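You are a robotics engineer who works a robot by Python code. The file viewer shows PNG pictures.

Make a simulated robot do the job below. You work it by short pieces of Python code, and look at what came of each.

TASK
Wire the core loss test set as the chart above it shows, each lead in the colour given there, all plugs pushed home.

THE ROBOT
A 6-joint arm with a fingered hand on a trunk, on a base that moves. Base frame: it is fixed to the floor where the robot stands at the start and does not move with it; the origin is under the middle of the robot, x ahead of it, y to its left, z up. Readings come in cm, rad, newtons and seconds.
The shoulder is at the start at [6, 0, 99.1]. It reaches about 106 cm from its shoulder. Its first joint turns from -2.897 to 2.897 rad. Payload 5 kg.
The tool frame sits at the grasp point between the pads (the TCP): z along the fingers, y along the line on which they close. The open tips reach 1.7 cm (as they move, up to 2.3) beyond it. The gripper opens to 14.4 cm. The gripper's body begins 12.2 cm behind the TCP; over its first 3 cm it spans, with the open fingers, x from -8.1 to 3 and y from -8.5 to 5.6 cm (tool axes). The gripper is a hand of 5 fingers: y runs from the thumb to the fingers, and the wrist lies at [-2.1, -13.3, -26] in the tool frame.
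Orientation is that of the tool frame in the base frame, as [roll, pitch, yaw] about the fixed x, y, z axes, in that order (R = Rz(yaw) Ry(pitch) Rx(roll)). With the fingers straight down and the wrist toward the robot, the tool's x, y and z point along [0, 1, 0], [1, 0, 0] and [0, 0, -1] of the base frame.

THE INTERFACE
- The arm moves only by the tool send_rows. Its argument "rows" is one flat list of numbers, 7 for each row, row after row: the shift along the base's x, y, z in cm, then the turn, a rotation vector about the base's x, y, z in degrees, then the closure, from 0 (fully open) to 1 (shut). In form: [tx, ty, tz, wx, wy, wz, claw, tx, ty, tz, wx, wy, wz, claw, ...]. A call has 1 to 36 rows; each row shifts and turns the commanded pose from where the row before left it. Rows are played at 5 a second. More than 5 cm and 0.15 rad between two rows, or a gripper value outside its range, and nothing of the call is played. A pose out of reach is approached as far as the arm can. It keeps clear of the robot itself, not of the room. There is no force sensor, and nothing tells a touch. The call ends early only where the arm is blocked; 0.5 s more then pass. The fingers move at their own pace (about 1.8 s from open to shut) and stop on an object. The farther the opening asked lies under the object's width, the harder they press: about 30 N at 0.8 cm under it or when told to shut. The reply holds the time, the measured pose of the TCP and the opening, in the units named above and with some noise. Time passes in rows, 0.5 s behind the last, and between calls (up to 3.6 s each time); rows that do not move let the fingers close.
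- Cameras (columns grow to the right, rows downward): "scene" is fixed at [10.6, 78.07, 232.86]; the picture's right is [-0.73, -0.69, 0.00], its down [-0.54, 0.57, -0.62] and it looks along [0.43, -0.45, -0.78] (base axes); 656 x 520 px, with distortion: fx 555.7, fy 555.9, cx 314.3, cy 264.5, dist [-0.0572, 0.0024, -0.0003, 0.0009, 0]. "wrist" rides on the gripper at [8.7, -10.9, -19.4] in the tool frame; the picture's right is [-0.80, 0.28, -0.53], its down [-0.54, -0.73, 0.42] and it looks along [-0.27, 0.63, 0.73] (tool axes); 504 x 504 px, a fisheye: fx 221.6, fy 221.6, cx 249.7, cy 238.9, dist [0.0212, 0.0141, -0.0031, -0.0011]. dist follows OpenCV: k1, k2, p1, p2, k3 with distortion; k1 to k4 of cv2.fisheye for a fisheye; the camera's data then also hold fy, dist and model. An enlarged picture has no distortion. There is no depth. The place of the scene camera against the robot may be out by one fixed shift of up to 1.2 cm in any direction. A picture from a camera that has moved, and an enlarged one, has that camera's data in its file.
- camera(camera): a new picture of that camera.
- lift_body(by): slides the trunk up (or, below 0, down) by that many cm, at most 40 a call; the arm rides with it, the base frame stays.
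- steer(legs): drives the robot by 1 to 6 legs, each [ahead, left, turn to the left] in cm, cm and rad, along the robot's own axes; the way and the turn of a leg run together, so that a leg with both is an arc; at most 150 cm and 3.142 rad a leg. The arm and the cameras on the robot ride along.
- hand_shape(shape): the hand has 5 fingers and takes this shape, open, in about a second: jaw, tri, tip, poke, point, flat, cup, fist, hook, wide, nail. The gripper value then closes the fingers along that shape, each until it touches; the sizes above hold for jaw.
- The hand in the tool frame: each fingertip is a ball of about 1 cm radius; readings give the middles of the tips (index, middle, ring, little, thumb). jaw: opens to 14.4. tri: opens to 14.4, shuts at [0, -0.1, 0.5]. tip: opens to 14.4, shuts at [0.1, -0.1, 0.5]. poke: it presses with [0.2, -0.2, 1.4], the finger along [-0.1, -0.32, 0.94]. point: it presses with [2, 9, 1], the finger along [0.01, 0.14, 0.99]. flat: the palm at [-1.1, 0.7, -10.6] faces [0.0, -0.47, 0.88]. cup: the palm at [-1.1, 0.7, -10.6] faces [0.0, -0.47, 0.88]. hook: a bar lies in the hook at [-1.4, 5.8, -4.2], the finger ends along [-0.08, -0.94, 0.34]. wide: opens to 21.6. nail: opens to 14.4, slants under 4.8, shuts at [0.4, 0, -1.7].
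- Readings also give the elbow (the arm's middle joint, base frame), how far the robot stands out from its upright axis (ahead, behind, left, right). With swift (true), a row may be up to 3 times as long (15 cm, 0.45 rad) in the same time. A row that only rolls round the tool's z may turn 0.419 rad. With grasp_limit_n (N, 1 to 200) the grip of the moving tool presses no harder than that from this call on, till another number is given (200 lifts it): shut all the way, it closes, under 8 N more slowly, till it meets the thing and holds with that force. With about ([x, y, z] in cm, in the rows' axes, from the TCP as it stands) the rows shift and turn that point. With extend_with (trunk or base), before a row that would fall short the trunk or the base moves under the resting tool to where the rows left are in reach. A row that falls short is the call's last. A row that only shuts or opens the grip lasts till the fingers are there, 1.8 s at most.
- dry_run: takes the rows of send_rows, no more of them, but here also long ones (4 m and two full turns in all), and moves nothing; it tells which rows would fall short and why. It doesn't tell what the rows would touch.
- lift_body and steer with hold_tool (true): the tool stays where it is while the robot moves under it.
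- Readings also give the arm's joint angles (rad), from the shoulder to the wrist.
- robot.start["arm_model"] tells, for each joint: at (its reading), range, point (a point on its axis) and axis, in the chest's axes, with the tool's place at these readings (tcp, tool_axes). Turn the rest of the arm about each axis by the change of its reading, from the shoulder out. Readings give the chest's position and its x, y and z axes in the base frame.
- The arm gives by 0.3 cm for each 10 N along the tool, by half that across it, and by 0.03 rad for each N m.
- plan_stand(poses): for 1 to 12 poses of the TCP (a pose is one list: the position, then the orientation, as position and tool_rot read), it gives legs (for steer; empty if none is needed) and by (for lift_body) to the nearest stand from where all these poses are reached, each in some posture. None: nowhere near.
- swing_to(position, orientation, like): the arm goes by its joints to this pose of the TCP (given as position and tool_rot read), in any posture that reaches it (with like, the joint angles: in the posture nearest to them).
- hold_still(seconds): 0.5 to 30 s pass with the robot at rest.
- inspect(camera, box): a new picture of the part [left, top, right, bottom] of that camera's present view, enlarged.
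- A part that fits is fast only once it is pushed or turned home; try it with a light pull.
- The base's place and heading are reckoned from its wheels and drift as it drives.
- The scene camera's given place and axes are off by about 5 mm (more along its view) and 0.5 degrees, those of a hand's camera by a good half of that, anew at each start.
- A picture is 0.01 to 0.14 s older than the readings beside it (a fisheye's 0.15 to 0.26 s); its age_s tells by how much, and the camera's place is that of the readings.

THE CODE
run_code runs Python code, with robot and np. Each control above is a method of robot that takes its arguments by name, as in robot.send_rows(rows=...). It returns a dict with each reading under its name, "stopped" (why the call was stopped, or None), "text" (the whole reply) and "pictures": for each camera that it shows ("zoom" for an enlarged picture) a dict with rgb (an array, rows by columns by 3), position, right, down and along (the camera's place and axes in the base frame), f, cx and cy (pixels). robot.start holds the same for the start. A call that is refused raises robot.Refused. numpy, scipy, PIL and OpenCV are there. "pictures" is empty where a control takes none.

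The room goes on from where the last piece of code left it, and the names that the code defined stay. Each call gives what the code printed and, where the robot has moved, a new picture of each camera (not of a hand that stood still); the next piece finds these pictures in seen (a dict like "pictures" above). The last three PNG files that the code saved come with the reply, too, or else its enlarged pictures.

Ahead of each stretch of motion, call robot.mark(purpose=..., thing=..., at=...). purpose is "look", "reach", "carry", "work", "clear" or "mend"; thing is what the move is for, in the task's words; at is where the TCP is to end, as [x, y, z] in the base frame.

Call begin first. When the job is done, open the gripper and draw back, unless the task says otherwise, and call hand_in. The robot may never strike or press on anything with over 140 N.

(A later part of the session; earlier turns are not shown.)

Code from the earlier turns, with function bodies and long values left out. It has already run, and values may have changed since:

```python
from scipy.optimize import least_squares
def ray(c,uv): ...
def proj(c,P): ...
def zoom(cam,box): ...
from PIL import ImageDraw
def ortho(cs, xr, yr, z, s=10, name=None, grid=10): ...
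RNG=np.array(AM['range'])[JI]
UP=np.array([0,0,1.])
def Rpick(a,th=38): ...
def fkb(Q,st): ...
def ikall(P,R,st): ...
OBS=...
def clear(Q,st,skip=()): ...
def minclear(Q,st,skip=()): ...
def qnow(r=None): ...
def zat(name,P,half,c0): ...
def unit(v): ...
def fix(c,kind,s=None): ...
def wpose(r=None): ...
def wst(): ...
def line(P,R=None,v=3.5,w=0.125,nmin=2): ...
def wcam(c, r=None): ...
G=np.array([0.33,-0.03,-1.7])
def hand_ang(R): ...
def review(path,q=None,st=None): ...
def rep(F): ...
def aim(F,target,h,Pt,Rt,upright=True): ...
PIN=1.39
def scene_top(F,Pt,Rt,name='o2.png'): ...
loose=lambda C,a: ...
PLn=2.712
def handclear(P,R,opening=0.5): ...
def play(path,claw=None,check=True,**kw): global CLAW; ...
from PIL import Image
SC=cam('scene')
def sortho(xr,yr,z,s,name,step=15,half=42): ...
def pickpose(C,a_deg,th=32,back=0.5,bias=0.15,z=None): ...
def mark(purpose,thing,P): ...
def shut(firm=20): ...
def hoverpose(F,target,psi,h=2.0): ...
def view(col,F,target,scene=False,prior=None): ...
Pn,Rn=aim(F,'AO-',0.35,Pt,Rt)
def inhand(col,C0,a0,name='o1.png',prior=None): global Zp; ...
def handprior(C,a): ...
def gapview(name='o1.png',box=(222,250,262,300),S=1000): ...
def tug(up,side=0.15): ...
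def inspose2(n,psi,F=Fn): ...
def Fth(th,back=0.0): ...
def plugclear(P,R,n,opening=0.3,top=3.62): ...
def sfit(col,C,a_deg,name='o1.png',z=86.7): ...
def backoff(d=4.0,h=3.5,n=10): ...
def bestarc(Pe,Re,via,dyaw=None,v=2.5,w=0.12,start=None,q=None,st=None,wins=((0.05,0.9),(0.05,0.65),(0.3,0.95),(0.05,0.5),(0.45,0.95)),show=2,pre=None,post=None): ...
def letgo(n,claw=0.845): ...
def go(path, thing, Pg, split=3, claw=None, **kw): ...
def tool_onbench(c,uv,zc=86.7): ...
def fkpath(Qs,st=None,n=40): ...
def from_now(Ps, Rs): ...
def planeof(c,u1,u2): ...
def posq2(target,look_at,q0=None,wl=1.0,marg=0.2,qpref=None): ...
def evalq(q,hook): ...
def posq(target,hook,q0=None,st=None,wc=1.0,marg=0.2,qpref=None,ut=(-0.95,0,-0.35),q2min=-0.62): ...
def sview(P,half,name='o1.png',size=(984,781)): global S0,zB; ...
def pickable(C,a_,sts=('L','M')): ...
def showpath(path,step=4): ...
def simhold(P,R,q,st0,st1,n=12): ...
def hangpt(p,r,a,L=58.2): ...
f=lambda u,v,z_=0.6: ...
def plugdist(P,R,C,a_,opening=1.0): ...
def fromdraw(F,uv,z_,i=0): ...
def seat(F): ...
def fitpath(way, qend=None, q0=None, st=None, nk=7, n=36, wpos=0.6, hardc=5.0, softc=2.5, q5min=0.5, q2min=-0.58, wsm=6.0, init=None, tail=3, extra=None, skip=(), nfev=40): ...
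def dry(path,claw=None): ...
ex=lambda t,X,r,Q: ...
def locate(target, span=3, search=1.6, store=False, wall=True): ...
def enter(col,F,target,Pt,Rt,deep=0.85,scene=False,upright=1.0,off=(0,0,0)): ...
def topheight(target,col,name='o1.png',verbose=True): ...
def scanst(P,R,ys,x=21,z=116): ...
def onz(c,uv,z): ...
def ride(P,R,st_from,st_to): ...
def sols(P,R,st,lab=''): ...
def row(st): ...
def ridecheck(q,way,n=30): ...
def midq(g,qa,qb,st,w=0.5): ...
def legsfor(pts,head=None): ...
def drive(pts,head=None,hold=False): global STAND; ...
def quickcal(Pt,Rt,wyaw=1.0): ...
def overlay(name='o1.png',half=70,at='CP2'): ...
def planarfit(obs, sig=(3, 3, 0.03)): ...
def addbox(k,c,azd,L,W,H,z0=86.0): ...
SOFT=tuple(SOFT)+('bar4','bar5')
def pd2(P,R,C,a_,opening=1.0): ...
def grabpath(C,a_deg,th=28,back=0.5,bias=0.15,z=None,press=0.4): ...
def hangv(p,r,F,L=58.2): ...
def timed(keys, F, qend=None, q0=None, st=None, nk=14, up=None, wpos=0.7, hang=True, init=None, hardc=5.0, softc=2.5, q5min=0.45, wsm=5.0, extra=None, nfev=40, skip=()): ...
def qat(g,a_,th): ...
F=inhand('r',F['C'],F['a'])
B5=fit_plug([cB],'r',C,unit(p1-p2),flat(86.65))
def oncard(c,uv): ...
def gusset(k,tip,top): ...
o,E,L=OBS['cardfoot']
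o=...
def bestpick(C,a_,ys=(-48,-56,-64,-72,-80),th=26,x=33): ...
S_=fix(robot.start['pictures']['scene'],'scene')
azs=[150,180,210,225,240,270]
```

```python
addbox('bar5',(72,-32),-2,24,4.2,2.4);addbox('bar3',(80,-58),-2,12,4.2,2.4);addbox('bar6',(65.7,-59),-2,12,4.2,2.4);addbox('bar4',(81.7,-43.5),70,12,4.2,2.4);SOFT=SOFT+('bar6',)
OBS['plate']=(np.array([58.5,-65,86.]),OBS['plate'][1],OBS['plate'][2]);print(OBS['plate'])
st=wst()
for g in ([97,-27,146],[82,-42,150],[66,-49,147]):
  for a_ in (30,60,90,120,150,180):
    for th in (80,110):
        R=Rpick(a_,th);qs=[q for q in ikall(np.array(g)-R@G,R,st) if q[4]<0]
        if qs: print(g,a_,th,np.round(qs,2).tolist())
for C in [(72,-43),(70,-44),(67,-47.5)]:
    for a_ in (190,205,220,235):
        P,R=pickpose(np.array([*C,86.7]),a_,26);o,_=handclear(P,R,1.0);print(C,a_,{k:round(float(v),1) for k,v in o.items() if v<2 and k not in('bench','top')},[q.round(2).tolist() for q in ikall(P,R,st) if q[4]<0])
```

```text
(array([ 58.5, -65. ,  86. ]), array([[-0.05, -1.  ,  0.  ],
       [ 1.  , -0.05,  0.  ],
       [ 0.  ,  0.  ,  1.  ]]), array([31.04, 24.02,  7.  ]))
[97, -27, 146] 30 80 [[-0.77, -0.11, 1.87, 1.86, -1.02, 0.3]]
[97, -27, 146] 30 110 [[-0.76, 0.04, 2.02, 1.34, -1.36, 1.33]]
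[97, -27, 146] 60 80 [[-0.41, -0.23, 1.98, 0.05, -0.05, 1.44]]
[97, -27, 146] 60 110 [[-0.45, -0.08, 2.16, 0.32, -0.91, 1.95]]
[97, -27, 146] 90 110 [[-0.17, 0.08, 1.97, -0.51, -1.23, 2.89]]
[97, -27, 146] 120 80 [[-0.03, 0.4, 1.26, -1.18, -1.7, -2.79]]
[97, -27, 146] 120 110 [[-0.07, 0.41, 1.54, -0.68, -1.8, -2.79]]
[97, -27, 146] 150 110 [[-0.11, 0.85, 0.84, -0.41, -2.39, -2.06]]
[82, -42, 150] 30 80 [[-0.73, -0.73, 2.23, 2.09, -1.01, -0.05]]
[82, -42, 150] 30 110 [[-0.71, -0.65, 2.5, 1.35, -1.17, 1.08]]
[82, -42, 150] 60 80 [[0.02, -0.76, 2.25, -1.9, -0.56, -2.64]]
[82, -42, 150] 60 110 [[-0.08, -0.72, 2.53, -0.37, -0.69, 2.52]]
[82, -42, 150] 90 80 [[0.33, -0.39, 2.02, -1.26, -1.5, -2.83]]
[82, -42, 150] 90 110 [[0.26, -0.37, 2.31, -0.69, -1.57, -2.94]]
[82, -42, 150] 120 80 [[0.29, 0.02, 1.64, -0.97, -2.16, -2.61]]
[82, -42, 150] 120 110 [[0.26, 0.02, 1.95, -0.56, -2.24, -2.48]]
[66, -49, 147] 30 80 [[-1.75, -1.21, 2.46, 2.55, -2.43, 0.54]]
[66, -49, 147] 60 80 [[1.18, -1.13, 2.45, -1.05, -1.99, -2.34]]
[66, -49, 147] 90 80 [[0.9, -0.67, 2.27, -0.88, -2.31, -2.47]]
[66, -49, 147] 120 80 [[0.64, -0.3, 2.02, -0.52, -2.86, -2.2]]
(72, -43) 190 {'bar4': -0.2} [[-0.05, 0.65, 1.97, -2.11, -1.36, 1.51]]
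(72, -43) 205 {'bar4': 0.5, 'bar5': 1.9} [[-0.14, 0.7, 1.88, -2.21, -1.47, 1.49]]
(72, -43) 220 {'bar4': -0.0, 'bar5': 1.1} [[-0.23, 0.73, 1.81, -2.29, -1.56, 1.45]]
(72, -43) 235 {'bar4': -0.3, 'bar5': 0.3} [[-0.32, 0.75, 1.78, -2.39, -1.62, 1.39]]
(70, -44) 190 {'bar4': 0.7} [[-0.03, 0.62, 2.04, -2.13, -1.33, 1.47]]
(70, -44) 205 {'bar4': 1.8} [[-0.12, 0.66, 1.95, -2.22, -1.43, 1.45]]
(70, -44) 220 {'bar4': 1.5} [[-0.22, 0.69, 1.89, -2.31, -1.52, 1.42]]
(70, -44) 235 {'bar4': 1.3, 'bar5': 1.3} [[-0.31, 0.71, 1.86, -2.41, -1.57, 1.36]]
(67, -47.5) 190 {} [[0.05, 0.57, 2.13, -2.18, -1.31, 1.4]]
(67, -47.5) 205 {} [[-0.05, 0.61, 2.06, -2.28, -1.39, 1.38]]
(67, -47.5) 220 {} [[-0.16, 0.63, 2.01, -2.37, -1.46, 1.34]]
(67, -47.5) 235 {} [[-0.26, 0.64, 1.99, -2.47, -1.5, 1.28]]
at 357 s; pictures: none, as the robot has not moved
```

```python
nrm=unit(np.cross(F['a'],[0,1,0]))
def benign(w):
    def ex(t,X,p,r,Q):
        ww=np.interp(t,*w);return np.r_[ww*((r@nrm)[:,2]),ww*np.maximum(0,-r[:,2,1])]
    return ex
keys=[(6,(100,-16,60)),(12,(99,-25,76)),(17,(96,-29,87)),(21,(90,-35,91.5)),(27,(76,-44,92)),(33,(65.5,-49,89.5))]
for ini in ([(33,[0.3,-0.3,2.0,-1.0,-1.5,0.3])],[(33,[0.2,-0.1,1.8,-0.8,-2.0,0.0])]):
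    Ps,Rs,Q=timed(keys,F,None,extra=benign(([0,12,33],[1,3,3])),init=[(16,[-0.1,0.2,1.6,-1.0,-1.4,0])]+ini,nk=9)
    path=list(zip(*from_now(Ps,Rs)))[1:];review(path);print(dry(path),(Rs[-1]@nrm).round(2),Rs[-1][:,1].round(2))
```

```text
cost 6.9 err 1.0 step 3.2 turn 0.071
0 g [96. -9. 98.] V [97. -8. 50.] pin [-0. -0. -1.] [-0.41  0.79  1.66 -1.07 -1.26 -0.25]
4 g [ 98. -12. 103.] V [ 99. -12.  55.] pin [-0.1  0.  -1. ] [-0.34  0.7   1.7  -1.08 -1.32 -0.14]
8 g [ 98. -19. 114.] V [100. -20.  65.] pin [-0.1  0.1 -1. ] [-0.22  0.51  1.75 -1.1  -1.45  0.09]
12 g [ 97. -23. 125.] V [ 99. -25.  76.] pin [-0.1  0.2 -1. ] [-0.13  0.32  1.77 -1.09 -1.58  0.37]
16 g [ 94. -26. 134.] V [ 97. -28.  85.] pin [-0.2  0.3 -0.9] [-0.07  0.18  1.75 -1.04 -1.69  0.64]
20 g [ 89. -31. 140.] V [ 92. -33.  91.] pin [-0.2  0.3 -0.9] [ 0.04  0.02  1.8  -0.99 -1.88  0.85]
24 g [ 81. -38. 141.] V [ 83. -40.  92.] pin [-0.2  0.2 -1. ] [ 0.22 -0.17  1.93 -0.94 -2.17  0.97]
28 g [ 73. -45. 139.] V [ 73. -45.  92.] pin [-0.  0. -1.] [ 0.48 -0.39  2.08 -0.9  -2.49  0.99]
32 g [ 68. -50. 138.] V [ 67. -48.  89.] pin [ 0.2 -0.1 -1. ] [ 0.73 -0.55  2.18 -0.84 -2.71  0.95]
33 g [ 68. -51. 138.] V [ 66. -49.  89.] pin [ 0.2 -0.1 -1. ] [ 0.75 -0.57  2.18 -0.83 -2.73  0.95]
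ok True 33 / 33 qend [ 0.75 -0.57  2.18 -0.83 -2.73  0.95] min|q5| 1.27 maxstep [0.07 0.06 0.04 0.02 0.08 0.07] lim 0.14 {'card': 6.1, 'boxes': 5.1, 'coil': 3.3}
would fall short: row 29, 30, 31, 32, 33 (row 29: the arm would meet the robot's body; short by 0.6 cm and 0.017 rad; the last pose is in reach with the trunk moved by -15.0 cm; with extend_with the robot looks for a place from which the rows are in reach)
fingertips at the last pose, as now bent (base frame): [[69.5, -46.6, 137.6], [65.5, -51.0, 141.5], [65.2, -51.0, 144.0], [64.8, -51.0, 145.9],
False [0.76 0.65 0.05] [-0.62  0.75 -0.2 ]
cost 6.9 err 1.0 step 3.2 turn 0.071
0 g [96. -9. 98.] V [97. -8. 50.] pin [-0. -0. -1.] [-0.41  0.79  1.66 -1.07 -1.26 -0.25]
4 g [ 98. -12. 103.] V [ 99. -12.  55.] pin [-0.1  0.  -1. ] [-0.34  0.7   1.7  -1.08 -1.32 -0.14]
8 g [ 98. -19. 114.] V [100. -20.  65.] pin [-0.1  0.1 -1. ] [-0.22  0.51  1.75 -1.1  -1.45  0.09]
12 g [ 97. -23. 125.] V [ 99. -25.  76.] pin [-0.1  0.2 -1. ] [-0.13  0.32  1.77 -1.09 -1.58  0.37]
16 g [ 94. -26. 134.] V [ 97. -28.  85.] pin [-0.2  0.3 -0.9] [-0.07  0.18  1.75 -1.04 -1.69  0.64]
20 g [ 89. -31. 140.] V [ 92. -33.  91.] pin [-0.2  0.3 -0.9] [ 0.04  0.02  1.8  -0.99 -1.88  0.85]
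24 g [ 81. -38. 141.] V [ 83. -40.  92.] pin [-0.2  0.2 -1. ] [ 0.22 -0.17  1.93 -0.94 -2.17  0.97]
28 g [ 73. -45. 139.] V [ 73. -45.  92.] pin [-0.  0. -1.] [ 0.48 -0.39  2.08 -0.9  -2.49  0.99]
32 g [ 68. -50. 138.] V [ 67. -48.  89.] pin [ 0.2 -0.1 -1. ] [ 0.73 -0.55  2.18 -0.84 -2.71  0.95]
33 g [ 68. -51. 138.] V [ 66. -49.  89.] pin [ 0.2 -0.1 -1. ] [ 0.75 -0.57  2.18 -0.83 -2.73  0.95]
ok True 33 / 33 qend [ 0.75 -0.57  2.18 -0.83 -2.73  0.95] min|q5| 1.27 maxstep [0.07 0.06 0.04 0.02 0.08 0.07] lim 0.14 {'card': 6.1, 'boxes': 5.1, 'coil': 3.3}
would fall short: row 29, 30, 31, 32, 33 (row 29: the arm would meet the robot's body; short by 0.6 cm and 0.017 rad; the last pose is in reach with the trunk moved by -15.0 cm; with extend_with the robot looks for a place from which the rows are in reach)
fingertips at the last pose, as now bent (base frame): [[69.5, -46.6, 137.6], [65.5, -51.0, 141.5], [65.2, -51.0, 144.0], [64.8, -51.0, 145.9],
False [0.76 0.65 0.05] [-0.62  0.75 -0.2 ]
at 357 s; pictures: scene, wrist
```

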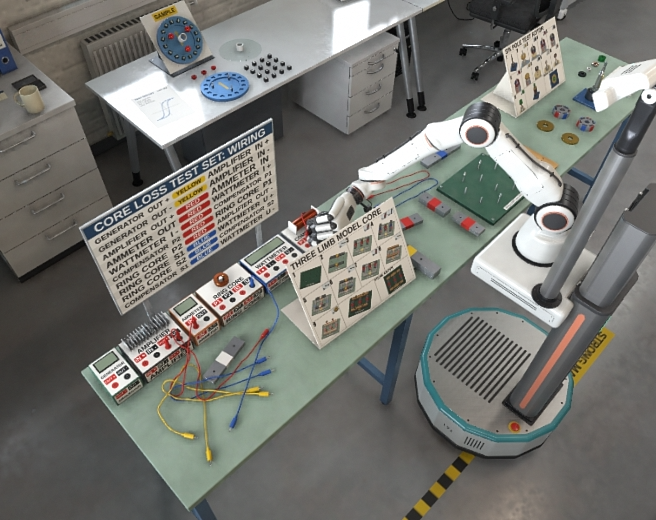

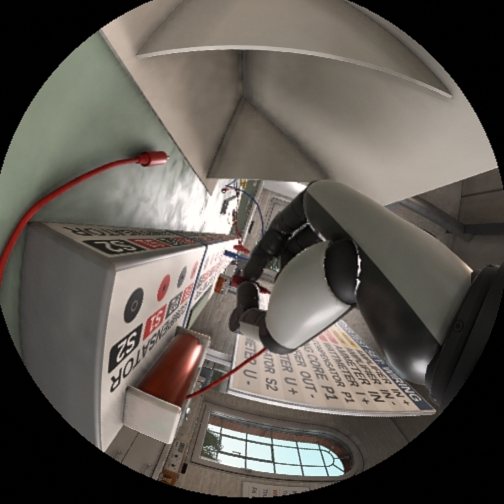

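```python
def hangv(p,r,F,L=58.2):
    aw=r@F['a'];rear=p+r@(F['C']-2.3*F['a']);el=np.arcsin(np.clip(aw[:,2],-1,1));t=(np.pi/2-el)/np.pi
    h=(-aw-0.9*np.maximum(0,-aw[:,2:])*r[:,:,1])*[1,1,0];h=h/np.sqrt((h**2).sum(1)+0.15)[:,None]
    return rear+h*(4.5*t)[:,None]+np.outer(-L+9*t*t,UP)
st2=[19,-56,116.08,-0.02];P,R=wpose();q2_=simhold(P,R,qnow(),wst(),st2)
keys=[(6,(102,-18,60)),(12,(100,-26,76)),(17,(97,-30,87)),(21,(91,-36,91.5)),(27,(77,-44,92)),(34,(65.5,-49,89.5))]
Ps,Rs,Q=timed(keys,F,None,q0=q2_,st=st2,extra=benign(([0,12,34],[1,3,3])),init=[(16,[-0.1,0.4,1.3,-1.0,-1.4,0.5]),(34,[0.3,-0.3,2.0,-1.0,-2.0,1.3])],nk=9)
qA=Q[-1];qe=[q for q in ikall(*hoverpose(F,'CP1',228,2.6),st2) if q[4]<0][0]
keys2=[(4,(66,-48.5,85.5)),(8,(69.5,-46,80.5)),(13,(77,-41.5,72.5)),(18,(87,-36,64)),(24,(96,-24,55.5)),(32,None)]
Ps2,Rs2,Q2=timed(keys2,F,qe,q0=qA,st=st2,extra=benign(([0,12,34],[3,2,0])),nk=9)
for QQ in (Q,Q2): print({k:round(float(v.min()),1) for k,v in clear(QQ,st2).items() if v.min()<7})
```

```text
[[-0.41  0.8   1.66 -1.07 -1.26 -0.25]
 [-0.4   0.85  1.56 -1.1  -1.27 -0.19]
 [-0.39  0.9   1.45 -1.14 -1.27 -0.13]
 [-0.37  0.96  1.34 -1.18 -1.28 -0.06]
 [-0.36  1.03  1.21 -1.21 -1.29  0.01]
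 [-0.35  1.1   1.07 -1.25 -1.31  0.09]] min|q5| 1.26 clear 4.2
cost 4.0 err 0.2 step 3.2 turn 0.034
0 g [96. -8. 98.] V [100. -11.  50.] pin [-0. -0. -1.] [-0.34  1.14  0.99 -1.27 -1.31  0.14]
4 g [ 98. -12. 103.] V [101. -15.  55.] pin [-0.  0. -1.] [-0.29  1.05  1.04 -1.27 -1.35  0.21]
8 g [ 98. -19. 113.] V [102. -21.  65.] pin [-0.1  0.1 -1. ] [-0.2   0.86  1.13 -1.27 -1.43  0.35]
12 g [ 97. -23. 124.] V [100. -26.  76.] pin [-0.1  0.1 -1. ] [-0.14  0.67  1.21 -1.24 -1.49  0.51]
16 g [ 95. -26. 134.] V [ 98. -29.  85.] pin [-0.1  0.2 -1. ] [-0.09  0.51  1.26 -1.19 -1.52  0.66]
20 g [ 90. -31. 140.] V [ 93. -34.  91.] pin [-0.1  0.2 -1. ] [-0.    0.33  1.39 -1.15 -1.63  0.76]
24 g [ 81. -37. 141.] V [ 84. -40.  92.] pin [-0.1  0.2 -1. ] [ 0.12  0.12  1.6  -1.13 -1.84  0.82]
28 g [ 71. -43. 139.] V [ 74. -45.  92.] pin [-0.1  0.1 -1. ] [ 0.26 -0.1   1.82 -1.13 -2.09  0.84]
32 g [ 63. -46. 138.] V [ 67. -48.  90.] pin [-0. -0. -1.] [ 0.4  -0.28  1.98 -1.13 -2.27  0.84]
34 g [ 62. -47. 137.] V [ 66. -49.  89.] pin [-0.  -0.1 -1. ] [ 0.43 -0.32  2.01 -1.12 -2.31  0.84]
cost 5.5 err 0.7 step 3.1 turn 0.050
0 g [ 62. -47. 137.] V [ 66. -49.  89.] pin [-0.  -0.1 -1. ] [ 0.43 -0.32  2.01 -1.12 -2.31  0.84]
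4 g [ 62. -47. 134.] V [ 66. -48.  86.] pin [-0.  -0.1 -1. ] [ 0.4  -0.22  2.01 -1.14 -2.37  0.77]
8 g [ 65. -45. 128.] V [ 69. -46.  80.] pin [-0.  -0.1 -1. ] [ 0.3   0.01  1.92 -1.18 -2.41  0.64]
12 g [ 71. -42. 122.] V [ 75. -42.  74.] pin [ 0. -0. -1.] [ 0.18  0.3   1.74 -1.23 -2.38  0.51]
16 g [ 79. -38. 115.] V [ 83. -39.  67.] pin [ 0.  -0.1 -1. ] [ 0.09  0.58  1.49 -1.31 -2.28  0.39]
20 g [ 87. -33. 109.] V [ 91. -33.  61.] pin [ 0.1 -0.  -1. ] [-0.01  0.83  1.24 -1.34 -2.08  0.28]
24 g [ 93. -23. 103.] V [ 96. -24.  55.] pin [ 0.1 -0.  -1. ] [-0.13  1.    1.09 -1.33 -1.79  0.2 ]
28 g [ 95. -13.  99.] V [ 99. -15.  52.] pin [ 0. -0. -1.] [-0.27  1.1   1.03 -1.29 -1.48  0.13]
32 g [96. -9. 98.] V [100. -11.  50.] pin [ 0.  0. -1.] [-0.34  1.13  1.01 -1.26 -1.31  0.1 ]
32 g [96. -9. 98.] V [100. -11.  50.] pin [ 0.  0. -1.] [-0.34  1.13  1.01 -1.26 -1.31  0.1 ]
{'card': 4.2, 'boxes': 4.6, 'coil': 3.1}
{'card': 4.5, 'boxes': 4.8, 'coil': 3.1, 'gusR': 6.8}
at 357 s; pictures: none, as the robot has not moved
```

```python
mark('mend','red lead',np.array([62,-47,138.]))
drive([(19,-56)],None,hold=True)
Pt,Rt,obs=locate('CP1',span=4,store=True);quickcal(Pt,Rt)
keys=[(6,(102,-18,60)),(12,(100,-26,76.5)),(17,(97,-30,88)),(21,(91,-36,93)),(27,(77,-44,93.5)),(34,(65.5,-49,91))]
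Ps,Rs,Q=timed(keys,F,None,extra=benign(([0,12,34],[1,3,3])),init=[(i,Q[i]) for i in range(4,35,5)],nk=9)
path=list(zip(*from_now(Ps,Rs)))[1:];review(path);assert dry(path)
play(path+[path[-1]],1.0)
F=inhand('r',F['C'],F['a']);seat(F)
zz=fix(zoom('scene',(360,150,500,261)),'scene');Image.fromarray(zz['rgb']).resize((1312,1040)).save('o2.png')
```

```text
legs [[-14.28, -0.71, 0.0]]
t 360.6 stop None pos [98.09, -2.95, 97.33] rot [3.087, 1.185, -2.311] w 0.32 tips [0.57, 1.11, -1.48] [0.28, -1.38, -1.86] q [-0.34  1.13  1.01 -1.27 -1.31  0.12] st [ 21.92 -54.56 116.16   0.02]
stand 7 [ 19.16 -55.98 116.06  -0.02]
pnp ['I+', 'I-', 'U-', 'CP2', 'CS1', 'U+'] e 0.22 shift [-0.1   0.1   0.28]
stand 7 [ 0.06 -4.05 -0.1   0.    0.   -0.04] [ 18.99 -55.76 116.06  -0.02]
cost 4.0 err 0.2 step 3.2 turn 0.034
0 g [96. -8. 98.] V [100. -10.  51.] pin [-0. -0. -1.] [-0.34  1.13  1.01 -1.27 -1.31  0.12]
4 g [ 98. -12. 103.] V [101. -15.  55.] pin [-0.  0. -1.] [-0.29  1.04  1.06 -1.27 -1.34  0.2 ]
8 g [ 98. -19. 113.] V [102. -21.  65.] pin [-0.1  0.1 -1. ] [-0.2   0.85  1.15 -1.27 -1.42  0.34]
12 g [ 97. -23. 125.] V [100. -26.  76.] pin [-0.1  0.1 -1. ] [-0.13  0.65  1.23 -1.24 -1.47  0.51]
16 g [ 95. -26. 135.] V [ 98. -29.  86.] pin [-0.1  0.2 -1. ] [-0.09  0.49  1.27 -1.19 -1.49  0.67]
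20 g [ 90. -31. 141.] V [ 93. -34.  92.] pin [-0.1  0.2 -1. ] [-0.    0.31  1.39 -1.15 -1.59  0.78]
24 g [ 81. -37. 143.] V [ 84. -40.  94.] pin [-0.1  0.2 -1. ] [ 0.12  0.09  1.59 -1.14 -1.79  0.84]
28 g [ 71. -42. 141.] V [ 74. -45.  93.] pin [-0.1  0.1 -1. ] [ 0.27 -0.14  1.82 -1.14 -2.03  0.86]
32 g [ 63. -46. 139.] V [ 67. -48.  91.] pin [-0. -0. -1.] [ 0.41 -0.32  1.98 -1.15 -2.21  0.87]
34 g [ 62. -47. 139.] V [ 66. -49.  91.] pin [-0.  -0.1 -1. ] [ 0.44 -0.36  2.01 -1.15 -2.24  0.87]
ok True 34 / 34 qend [ 0.44 -0.36  2.01 -1.15 -2.24  0.87] min|q5| 1.32 maxstep [0.04 0.06 0.06 0.01 0.06 0.04] lim 0.56 {'card': 4.3, 'boxes': 4.9, 'coil': 3.4, 'gusR': 8.0}
t 368.1 stop None pos [65.99, -42.56, 138.66] rot [-3.075, 1.157, -2.346] w 0.33 tips [0.45, 1.2, -1.64] [0.28, -1.38, -1.86] q [ 0.43 -0.36  2.   -1.14 -2.24  0.87] st [ 21.73 -54.7  116.1    0.02]
  err [0.14 0.1  0.18] [ 7.  3. -2.] rows 35
C [ 0.39 -0.02 -0.58] a [ 0.94 -0.01  0.34] theta 20.2 tip [ 2.97 -0.04  0.37] rms 0.18 {'side': 23, 'rel': 10, 'pin': 11, 'tip': 0, 'front': 17, 'frontp': 11, 'rear': 1, 'rearin': 0} [ 1.28 -3.69  1.11  0.01]
tips along/perp (index, thumb) [-0.32, 1.02, -0.53, 1.17]
at 371 s; pictures: scene, wrist, o1.png, o2.png
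```

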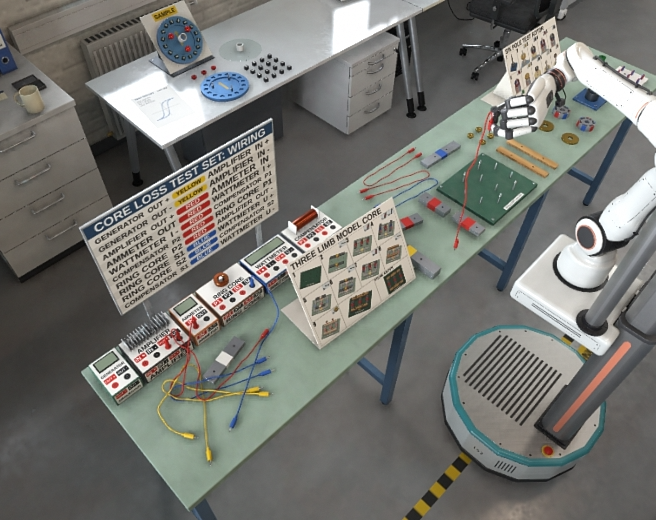

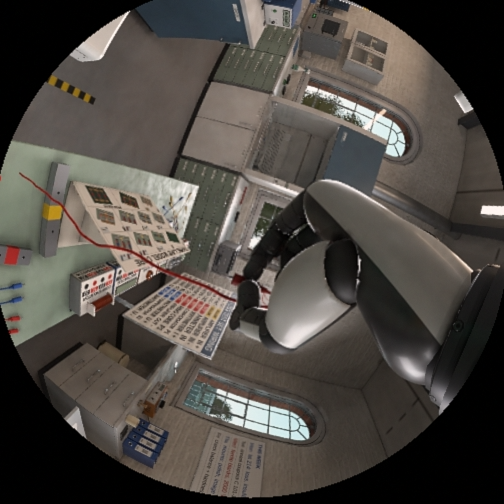

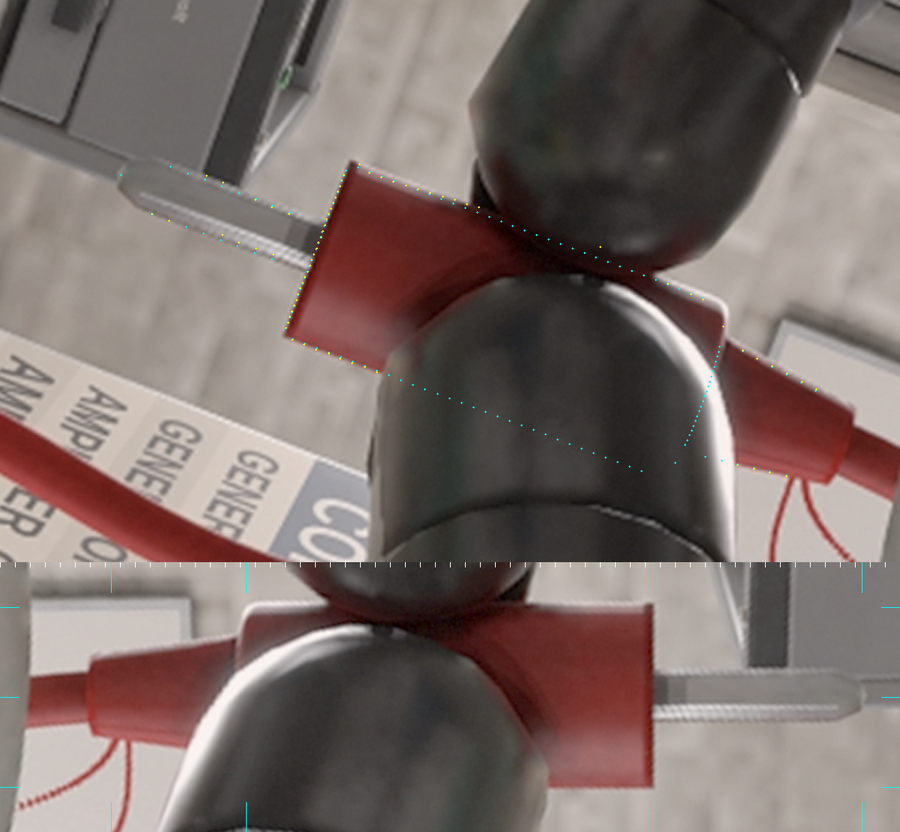

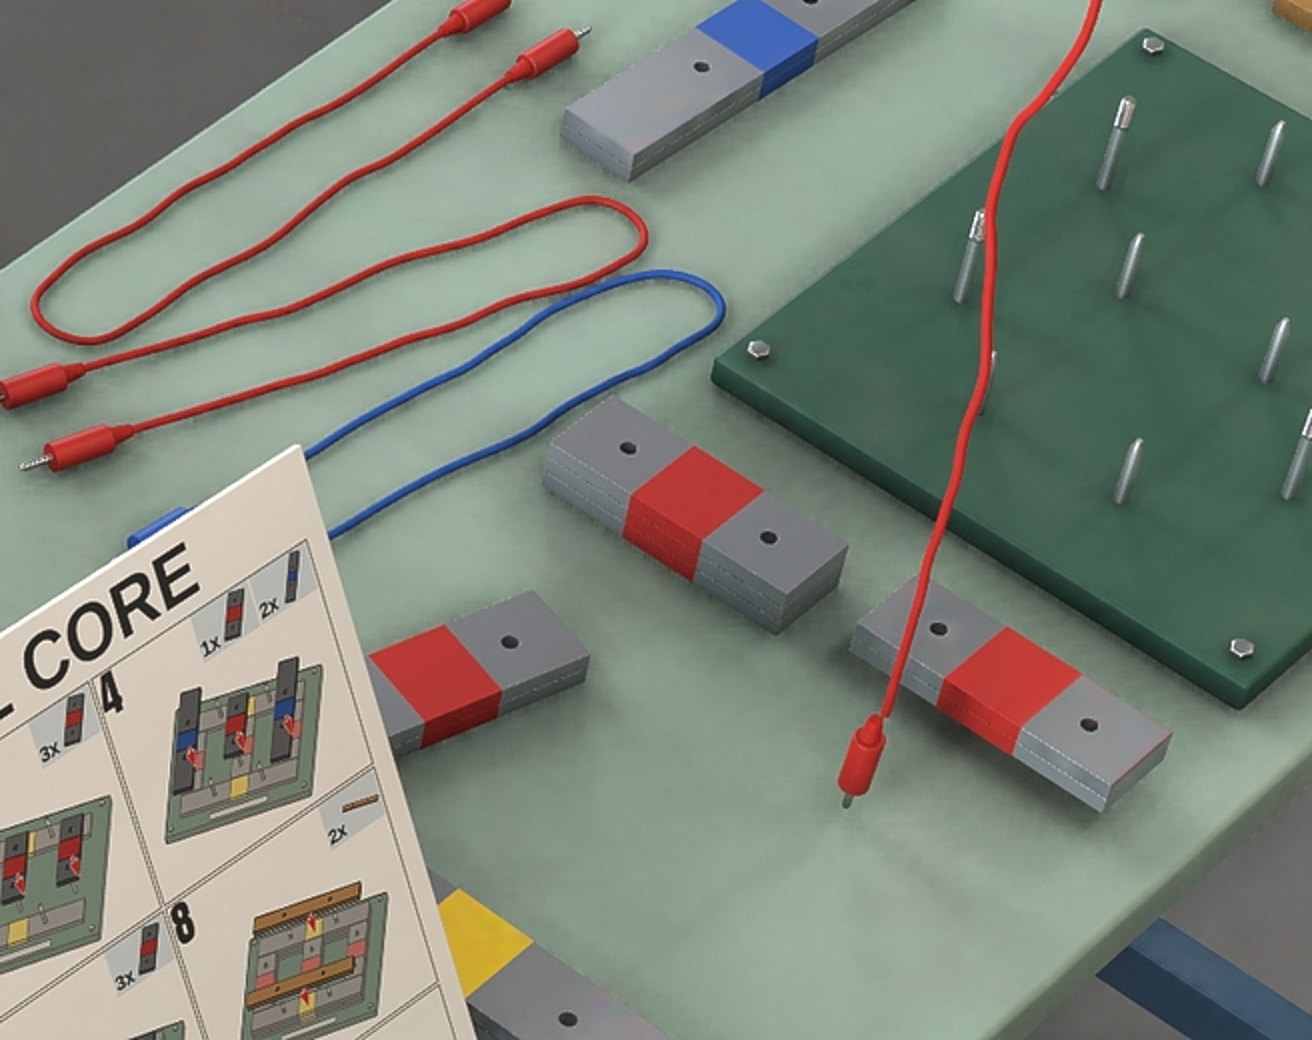

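```python
Wf=wcam(seen['wrist']);o1,d1=ray(zz,(np.array([847,806])/2-.25));o2,d2=ray(Wf,(19.5,173.5))
A=np.c_[d1,-d2];tt=np.linalg.lstsq(A,o2-o1,rcond=None)[0];tip=(o1+tt[0]*d1+o2+tt[1]*d2)/2;V0=hangv(*fkb(qnow()[None],wst())[:2],F)[0];print(tip,V0,np.linalg.norm(o1+tt[0]*d1-o2-tt[1]*d2))
d=np.clip(tip-V0,-4,4)
qe=[q for q in ikall(*hoverpose(F,'CP1',228,2.6),wst()) if q[4]<0][0]
keys2=[(3,np.array((66,-48.5,85.5))-d),(7,np.array((69.5,-46,80.5))-d),(11,np.array((77,-41.5,72.5))-d*.7),(15,np.array((87,-36,64))-d*.3),(20,(96,-24,55.5)),(27,None)]
Ps2,Rs2,Q2=timed(keys2,F,qe,extra=benign(([0,12,34],[3,2,0])),nk=9,nfev=25)
path=list(zip(*from_now(Ps2,Rs2)))[1:];review(path)
mark('carry','red lead',path[-1][0]);play(path+[path[-1]],1.0)
F=inhand('r',F['C'],F['a']);seat(F)
zz=fix(zoom('scene',(360,150,500,261)),'scene');Image.fromarray(zz['rgb']).resize((1312,1040)).save('o2.png')
```

```text
[ 63.24 -44.77  92.75] [ 65.63 -48.71  91.22] 2.5191909555544614
cost 8.2 err 1.0 step 3.7 turn 0.071
0 g [ 62. -47. 139.] V [ 66. -49.  91.] pin [-0.  -0.1 -1. ] [ 0.43 -0.36  2.   -1.14 -2.24  0.87]
4 g [ 65. -51. 131.] V [ 69. -52.  83.] pin [-0.1 -0.1 -1. ] [ 0.48 -0.14  2.   -1.19 -2.28  0.76]
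8 g [ 69. -48. 125.] V [ 73. -49.  77.] pin [-0.1 -0.1 -1. ] [ 0.35  0.12  1.88 -1.23 -2.32  0.58]
12 g [ 77. -42. 117.] V [ 81. -43.  70.] pin [-0. -0. -1.] [ 0.18  0.45  1.65 -1.27 -2.24  0.41]
16 g [ 86. -34. 109.] V [ 90. -35.  62.] pin [ 0. -0. -1.] [ 0.04  0.77  1.38 -1.28 -2.04  0.27]
20 g [ 92. -23. 103.] V [ 96. -24.  56.] pin [ 0.  0. -1.] [-0.13  0.99  1.16 -1.27 -1.75  0.17]
24 g [ 95. -12.  99.] V [ 99. -14.  51.] pin [ 0.  0. -1.] [-0.28  1.1   1.05 -1.25 -1.44  0.1 ]
27 g [96. -9. 98.] V [100. -11.  50.] pin [ 0.  0. -1.] [-0.33  1.13  1.02 -1.24 -1.32  0.08]
ok True 27 / 27 qend [-0.33  1.13  1.02 -1.24 -1.32  0.08] min|q5| 1.32 maxstep [0.05 0.09 0.07 0.02 0.08 0.05] lim 0.55 {'card': 4.6, 'boxes': 4.8, 'coil': 3.1, 'gusR': 6.5}
t 378.0 stop None pos [98.16, -3.85, 97.5] rot [3.137, 1.217, -2.267] w 0.05 tips [0.47, 1.11, -1.56] [0.23, -1.16, -1.81] q [-0.33  1.11  1.05 -1.24 -1.31  0.06] st [ 21.94 -54.64 116.15   0.02]
  err [-0.3  -0.13 -0.15] [-6. -4.  3.] rows 28
C [ 0.45  0.05 -0.67] a [ 0.96 -0.05  0.27] theta 15.8 tip [ 3.09 -0.09  0.08] rms 0.17 {'side': 11, 'rel': 7, 'pin': 11, 'tip': 1, 'front': 14, 'frontp': 11, 'rear': 0, 'rearin': 0} [ 1.19  2.09 -0.08  0.  ]
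tips along/perp (index, thumb) [-0.28, 0.86, -0.46, 1.04]
at 378 s; pictures: scene, wrist, o1.png, o2.png
```

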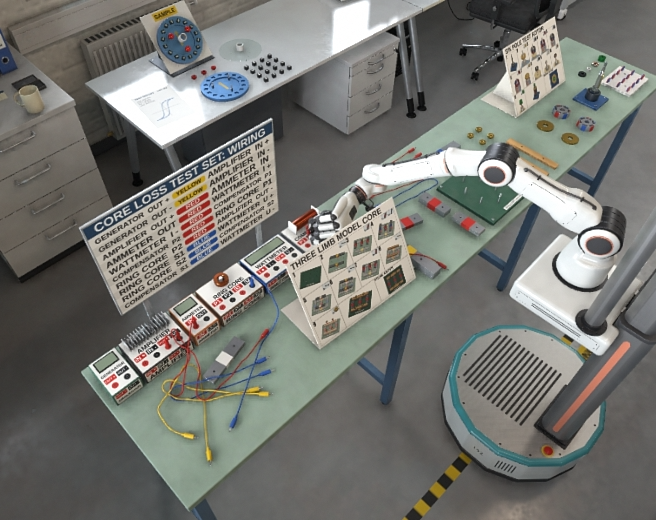

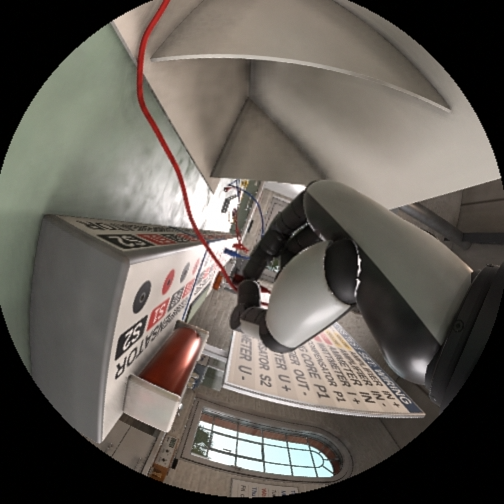

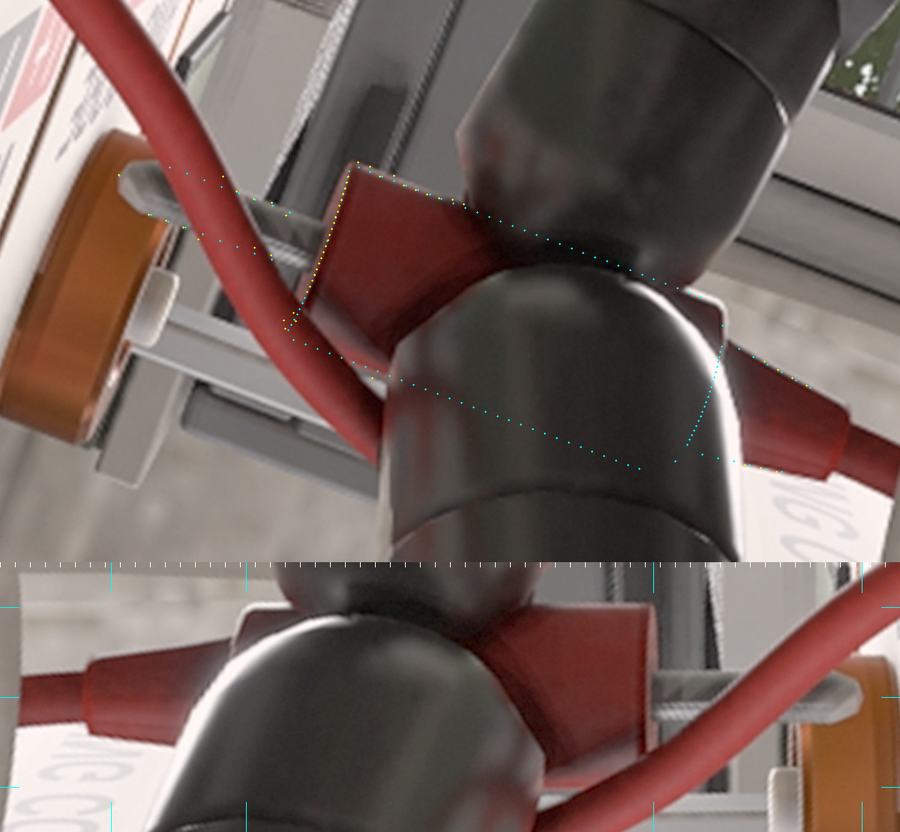

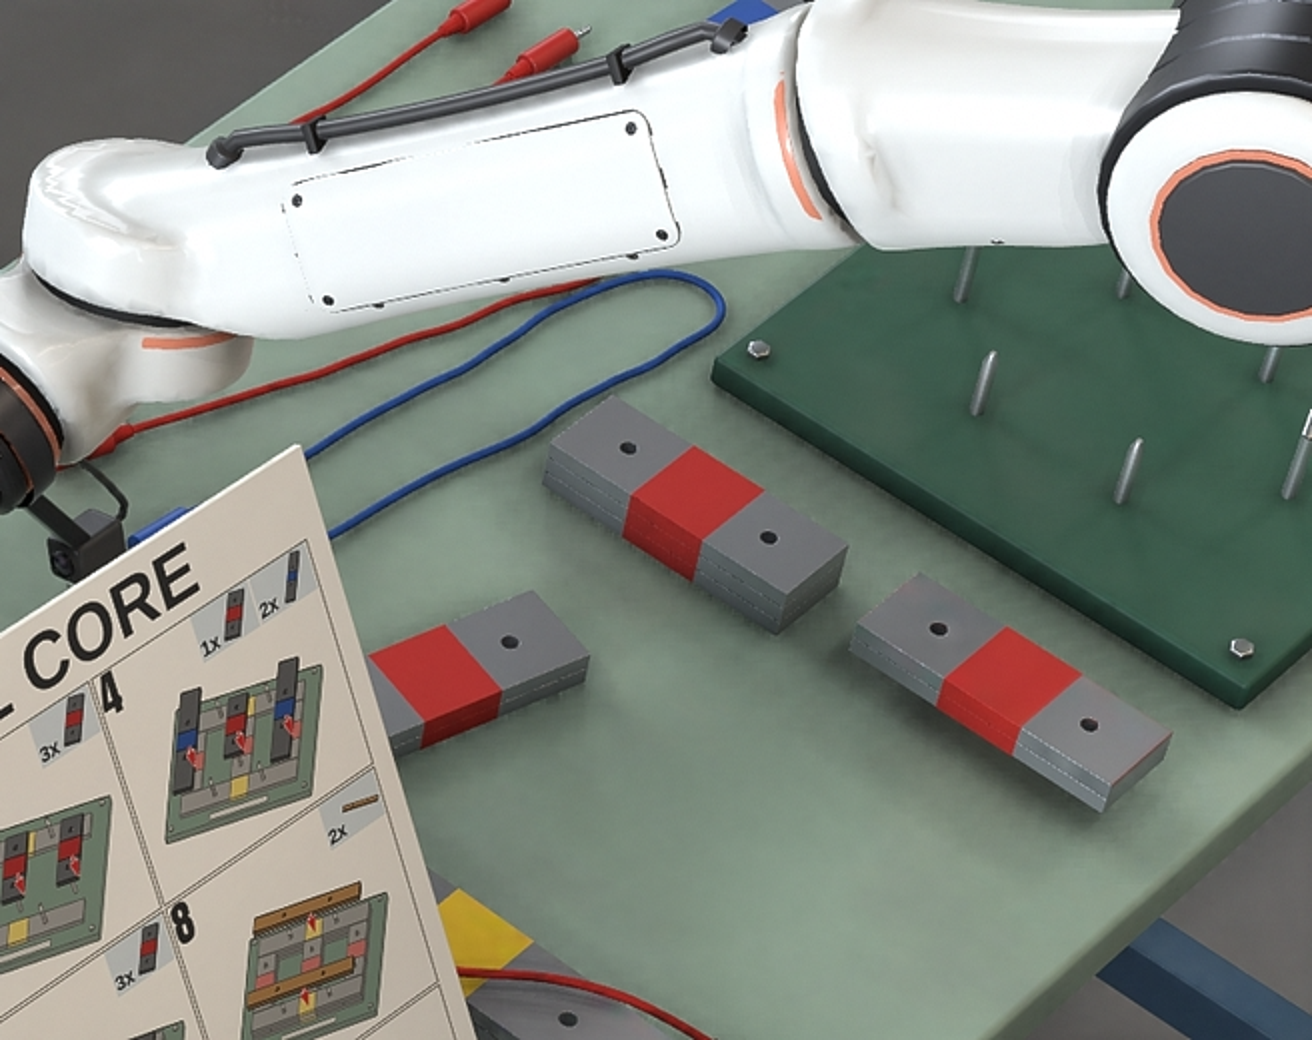

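```python
Pt,Rt,obs=locate('CP1',span=4,store=True);quickcal(Pt,Rt)
F,Pt,Rt=view('r',F,'CP1');seat(F);print(F.keys())
sortho((52,90),(-55,-20),86.5,24,'o2.png')
```

```text
pnp ['CP1', 'CP2', 'CS1'] e 0.32 shift [ 0.15 -0.    0.21]
stand 7 [ 0.23 -4.05 -0.1   0.    0.   -0.04] [ 19.13 -55.8  116.05  -0.02]
C [ 0.44  0.05 -0.68] a [ 0.96 -0.05  0.28] theta 16.5 tip [ 3.07 -0.07  0.1 ] rms 0.18 {'side': 11, 'rel': 7, 'pin': 11, 'tip': 1, 'front': 15, 'frontp': 11, 'rear': 0, 'rearin': 0} [ 0.03  2.12  0.24 -0.  ]
pnp ['I+', 'CP1', 'CP2', 'CS1'] e 0.14 shift [-0.   -0.    0.21]
tip-socket [-0.31 -0.38  2.65] tilt 4.5
  along view -0.45 across 0.21 axis [-0.01 -0.08 -1.  ]
tips along/perp (index, thumb) [-0.27, 0.85, -0.47, 1.03]
dict_keys(['C', 'a', 'E', 'c', 'col', 'kinds', 'rms', 'tip', 'rad'])
at 378 s; pictures: o1.png, o2.png
```

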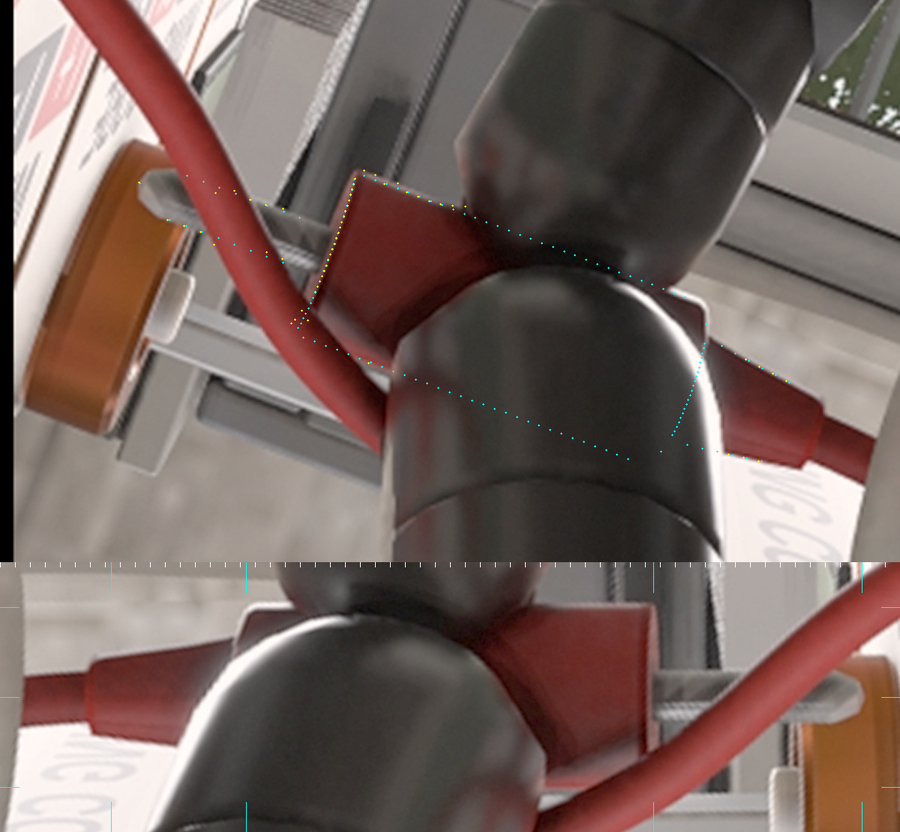

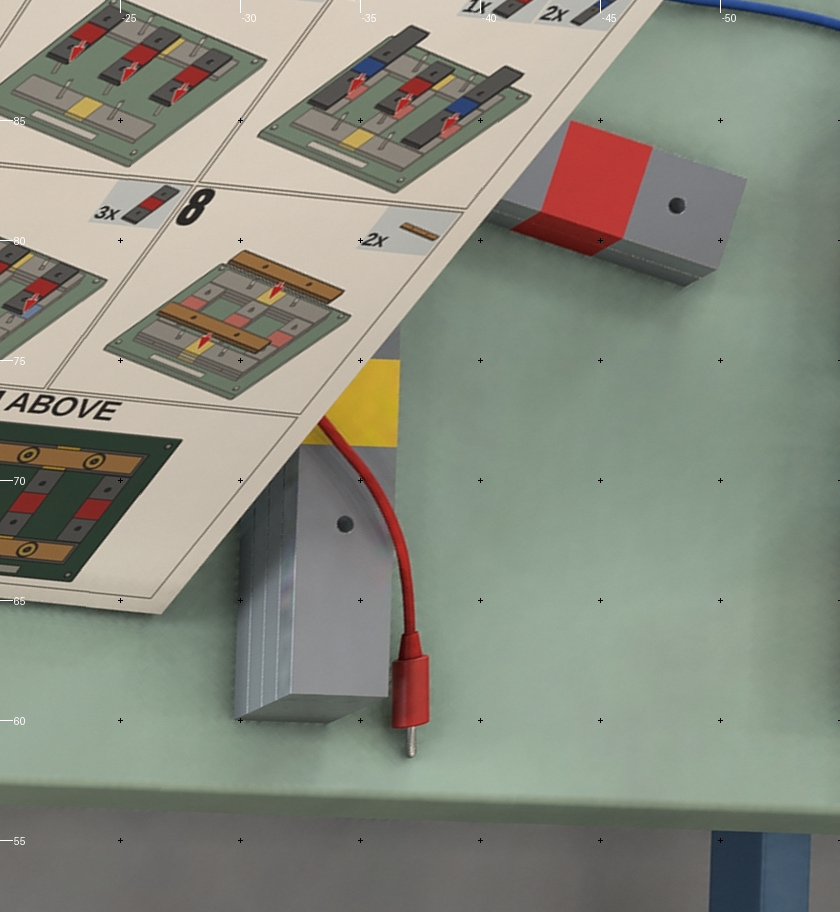

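```python
F2=inhand('r',F['C'],F['a'],None,loose);seat(F2)
scene_top(F,Pt,Rt)
```

```text
C [ 0.6  -0.14 -1.02] a [ 0.97 -0.06  0.25] theta 14.5 tip [ 3.25 -0.31 -0.34] rms 0.28 {'side': 12, 'rel': 7, 'pin': 12, 'tip': 1, 'front': 14, 'frontp': 11, 'rear': 0, 'rearin': 0} [-1.79  4.06  0.47 -0.01]
tips along/perp (index, thumb) [-0.33, 0.49, -0.49, 0.67]
at 378 s; pictures: o2.png
```

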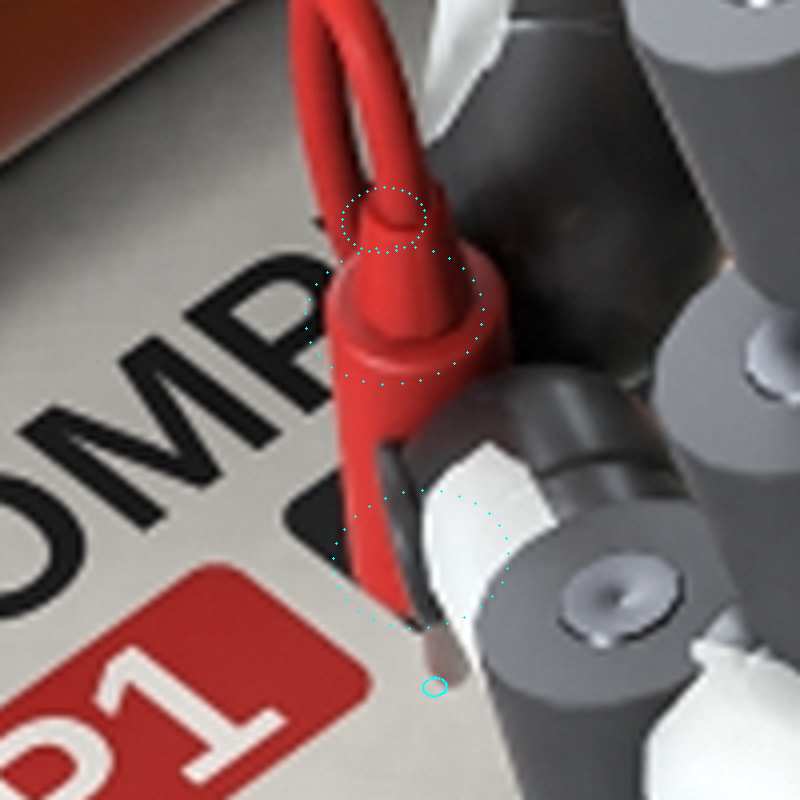

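```python
def scene_top(F,Pt,Rt,name='o2.png',extra=None):
    global ST
    C=Pt+Rt@F['C'];a=Rt@F['a'];Sz=zat('scene',C,27,SC);Sf=fix(Sz,'scene');u0,v0=(proj(Sf,C-0.3*a)-100).astype(int);ST=(Sf,u0,v0)
    I=Image.fromarray(Sz['rgb'][v0:v0+200,u0:u0+200]).resize((800,800),Image.BICUBIC);D=ImageDraw.Draw(I);e1=unit(np.cross(a,[1,0.1,0]));e2=np.cross(a,e1)
    for t,r in((PLn/2+PIN,.08),(PLn/2,.6),(-PLn/2+.1,.6),(-PLn/2-.9,.28)):
        for ph in np.linspace(0,6.28,30):
            u,v=(proj(Sf,C+t*a+r*(np.cos(ph)*e1+np.sin(ph)*e2))-[u0,v0]+.5)*4;D.ellipse([u-1,v-1,u+1,v+1],fill='cyan')
    I.save(name);return Sf
def stereo(F,Pt,Rt,picks,wt=0.03):
    # picks: {t along the plug: sideways offset in the 800 px scene picture, real minus drawn}; moves the plug along the wrist camera's rays
    Sf,u0,v0=ST;o=F['c']['position'];pts=lambda C,a:[Pt+Rt@(C+t*a) for t in picks];u_0=np.array([proj(Sf,X)[0] for X in pts(F['C'],F['a'])])*4
    def mk(p):
        A=F['C']+2*F['a'];B=F['C']-2*F['a'];A=A+p[0]*unit(A-o);B=B+p[1]*unit(B-o);return (A+B)/2,unit(A-B)
    f=least_squares(lambda p:np.r_[(np.array([proj(Sf,X)[0] for X in pts(*mk(p))])*4-u_0-np.array(list(picks.values())))/4,(p[0]-p[1])/0.15],[0,0]);C,a=mk(f.x)
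    G_=dict(F,C=C,a=a,tip=C+(PLn/2+PIN)*a);print('depth',f.x);rep(G_);return G_
F=stereo(F,Pt,Rt,{-1.26:22,-2.26:21,2.7:14})
def keepprior(F0): return lambda C,a:[(C[1]-F0['C'][1])/0.02,(a[1]-F0['a'][1])/0.02]
Pn,Rn=aim(F,'CP1',0.4,Pt,Rt);o,_=handclear(Pn-[0,0,1.9],Rn,0.2);print({k:round(float(v),1) for k,v in o.items() if v<5},hand_ang(Rn))
path=line(Pn,Rn,v=0.9,w=0.03,nmin=3);review(path);play(path+[path[-1]]*2,1.0)
F,Pt,Rt=view('r',F,'CP1',True,keepprior(F))
```

```text
Traceback (most recent call last):
  File "code239", line 16, in <module>
    F=stereo(F,Pt,Rt,{-1.26:22,-2.26:21,2.7:14})
  File "code239", line 11, in stereo
    Sf,u0,v0=ST;o=F['c']['position'];pts=lambda C,a:[Pt+Rt@(C+t*a) for t in picks];u_0=np.array([proj(Sf,X)[0] for X in pts(F['C'],F['a'])])*4
             ^^
NameError: name 'ST' is not defined
at 378 s; pictures: none, as the robot has not moved
```

```python
scene_top(F,Pt,Rt,'o2.png')
F=stereo(F,Pt,Rt,{-1.26:22,-2.26:21,2.7:14})
def keepprior(F0): return lambda C,a:[(C[1]-F0['C'][1])/0.02,(a[1]-F0['a'][1])/0.02]
Pn,Rn=aim(F,'CP1',0.4,Pt,Rt);o,_=handclear(Pn-[0,0,1.9],Rn,0.2);print({k:round(float(v),1) for k,v in o.items() if v<5},hand_ang(Rn))
path=line(Pn,Rn,v=0.9,w=0.03,nmin=3);review(path);play(path+[path[-1]]*2,1.0)
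F,Pt,Rt=view('r',F,'CP1',True,keepprior(F))
```

```text
depth [-0.12 -0.17]
C [ 0.5  -0.02 -0.79] a [ 0.96 -0.04  0.29] theta 17.1 tip [ 3.12 -0.13  0.01] rms 0.18 {'side': 11, 'rel': 7, 'pin': 11, 'tip': 1, 'front': 15, 'frontp': 11, 'rear': 0, 'rearin': 0} [ 0.03  2.12  0.24 -0.  ]
tip-socket [-0.34 -0.49  2.64] tilt 3.9
{'boxes': 0.5, 'bench': 2.2, 'coil': 1.6, 'top': 4.3} (np.float64(228.20102712212255), np.float64(-72.92944986933342))
ok True 4 / 4 qend [-0.32  1.2   1.01 -1.15 -1.37  0.  ] min|q5| 1.32 maxstep [0.   0.03 0.02 0.03 0.02 0.02] lim 0.86 {'card': 4.7, 'boxes': 2.4, 'bench': 4.1, 'coil': 1.8, 'top': 6.2, 'bar4': 7.8, 'bar5': 6.3, 'gusR': 7.0}
t 380.0 stop None pos [98.64, -3.52, 95.51] rot [3.023, 1.268, -2.375] w 0.03 tips [0.47, 1.11, -1.56] [0.23, -1.16, -1.81] q [-0.33  1.19  1.   -1.16 -1.36  0.01] st [ 21.94 -54.64 116.15   0.02]
  err [0.18 0.02 0.19] [-5. -2. -0.] rows 6
C [ 0.44 -0.02 -0.71] a [ 0.95 -0.05  0.3 ] theta 17.3 tip [ 3.06 -0.16  0.1 ] rms 0.39 {'side': 11, 'rel': 8, 'pin': 11, 'tip': 1, 'front': 15, 'frontp': 10, 'rear': 0, 'rearin': 0} [-1.72  4.89 -0.61 -0.  ]
Traceback (most recent call last):
  File "code101", line 3, in view
    Pt,Rt,obs=locate(target);aim(F,target,0,Pt,Rt)
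              ~~~~~~^^^^^^^^
  File "code182", line 4, in locate
    if Wf['position'][2]-LM[target][2]<1.3 and wall: return (*wall_locate(target,s1=WS1),{})
                                                              ~~~~~~~~~~~^^^^^^^^^^^^^^^
  File "code61", line 17, in wall_locate
    f=least_squares(res,np.zeros(6),x_scale=[1,1,1,.03,.03,.03],loss='soft_l1');p=p0+f.x[:3];Rc=R0_@Rot.from_rotvec(f.x[3:]).as_matrix()
  File "code61", line 15, in res
    X=(L-p0-x[:3])@(R0_@Rot.from_rotvec(x[3:]).as_matrix());d=np.linalg.norm(X,axis=1)[:,None]
       ~^~~
ValueError: operands could not be broadcast together with shapes (0,) (3,)
at 380 s; pictures: scene, wrist, o2.png
```

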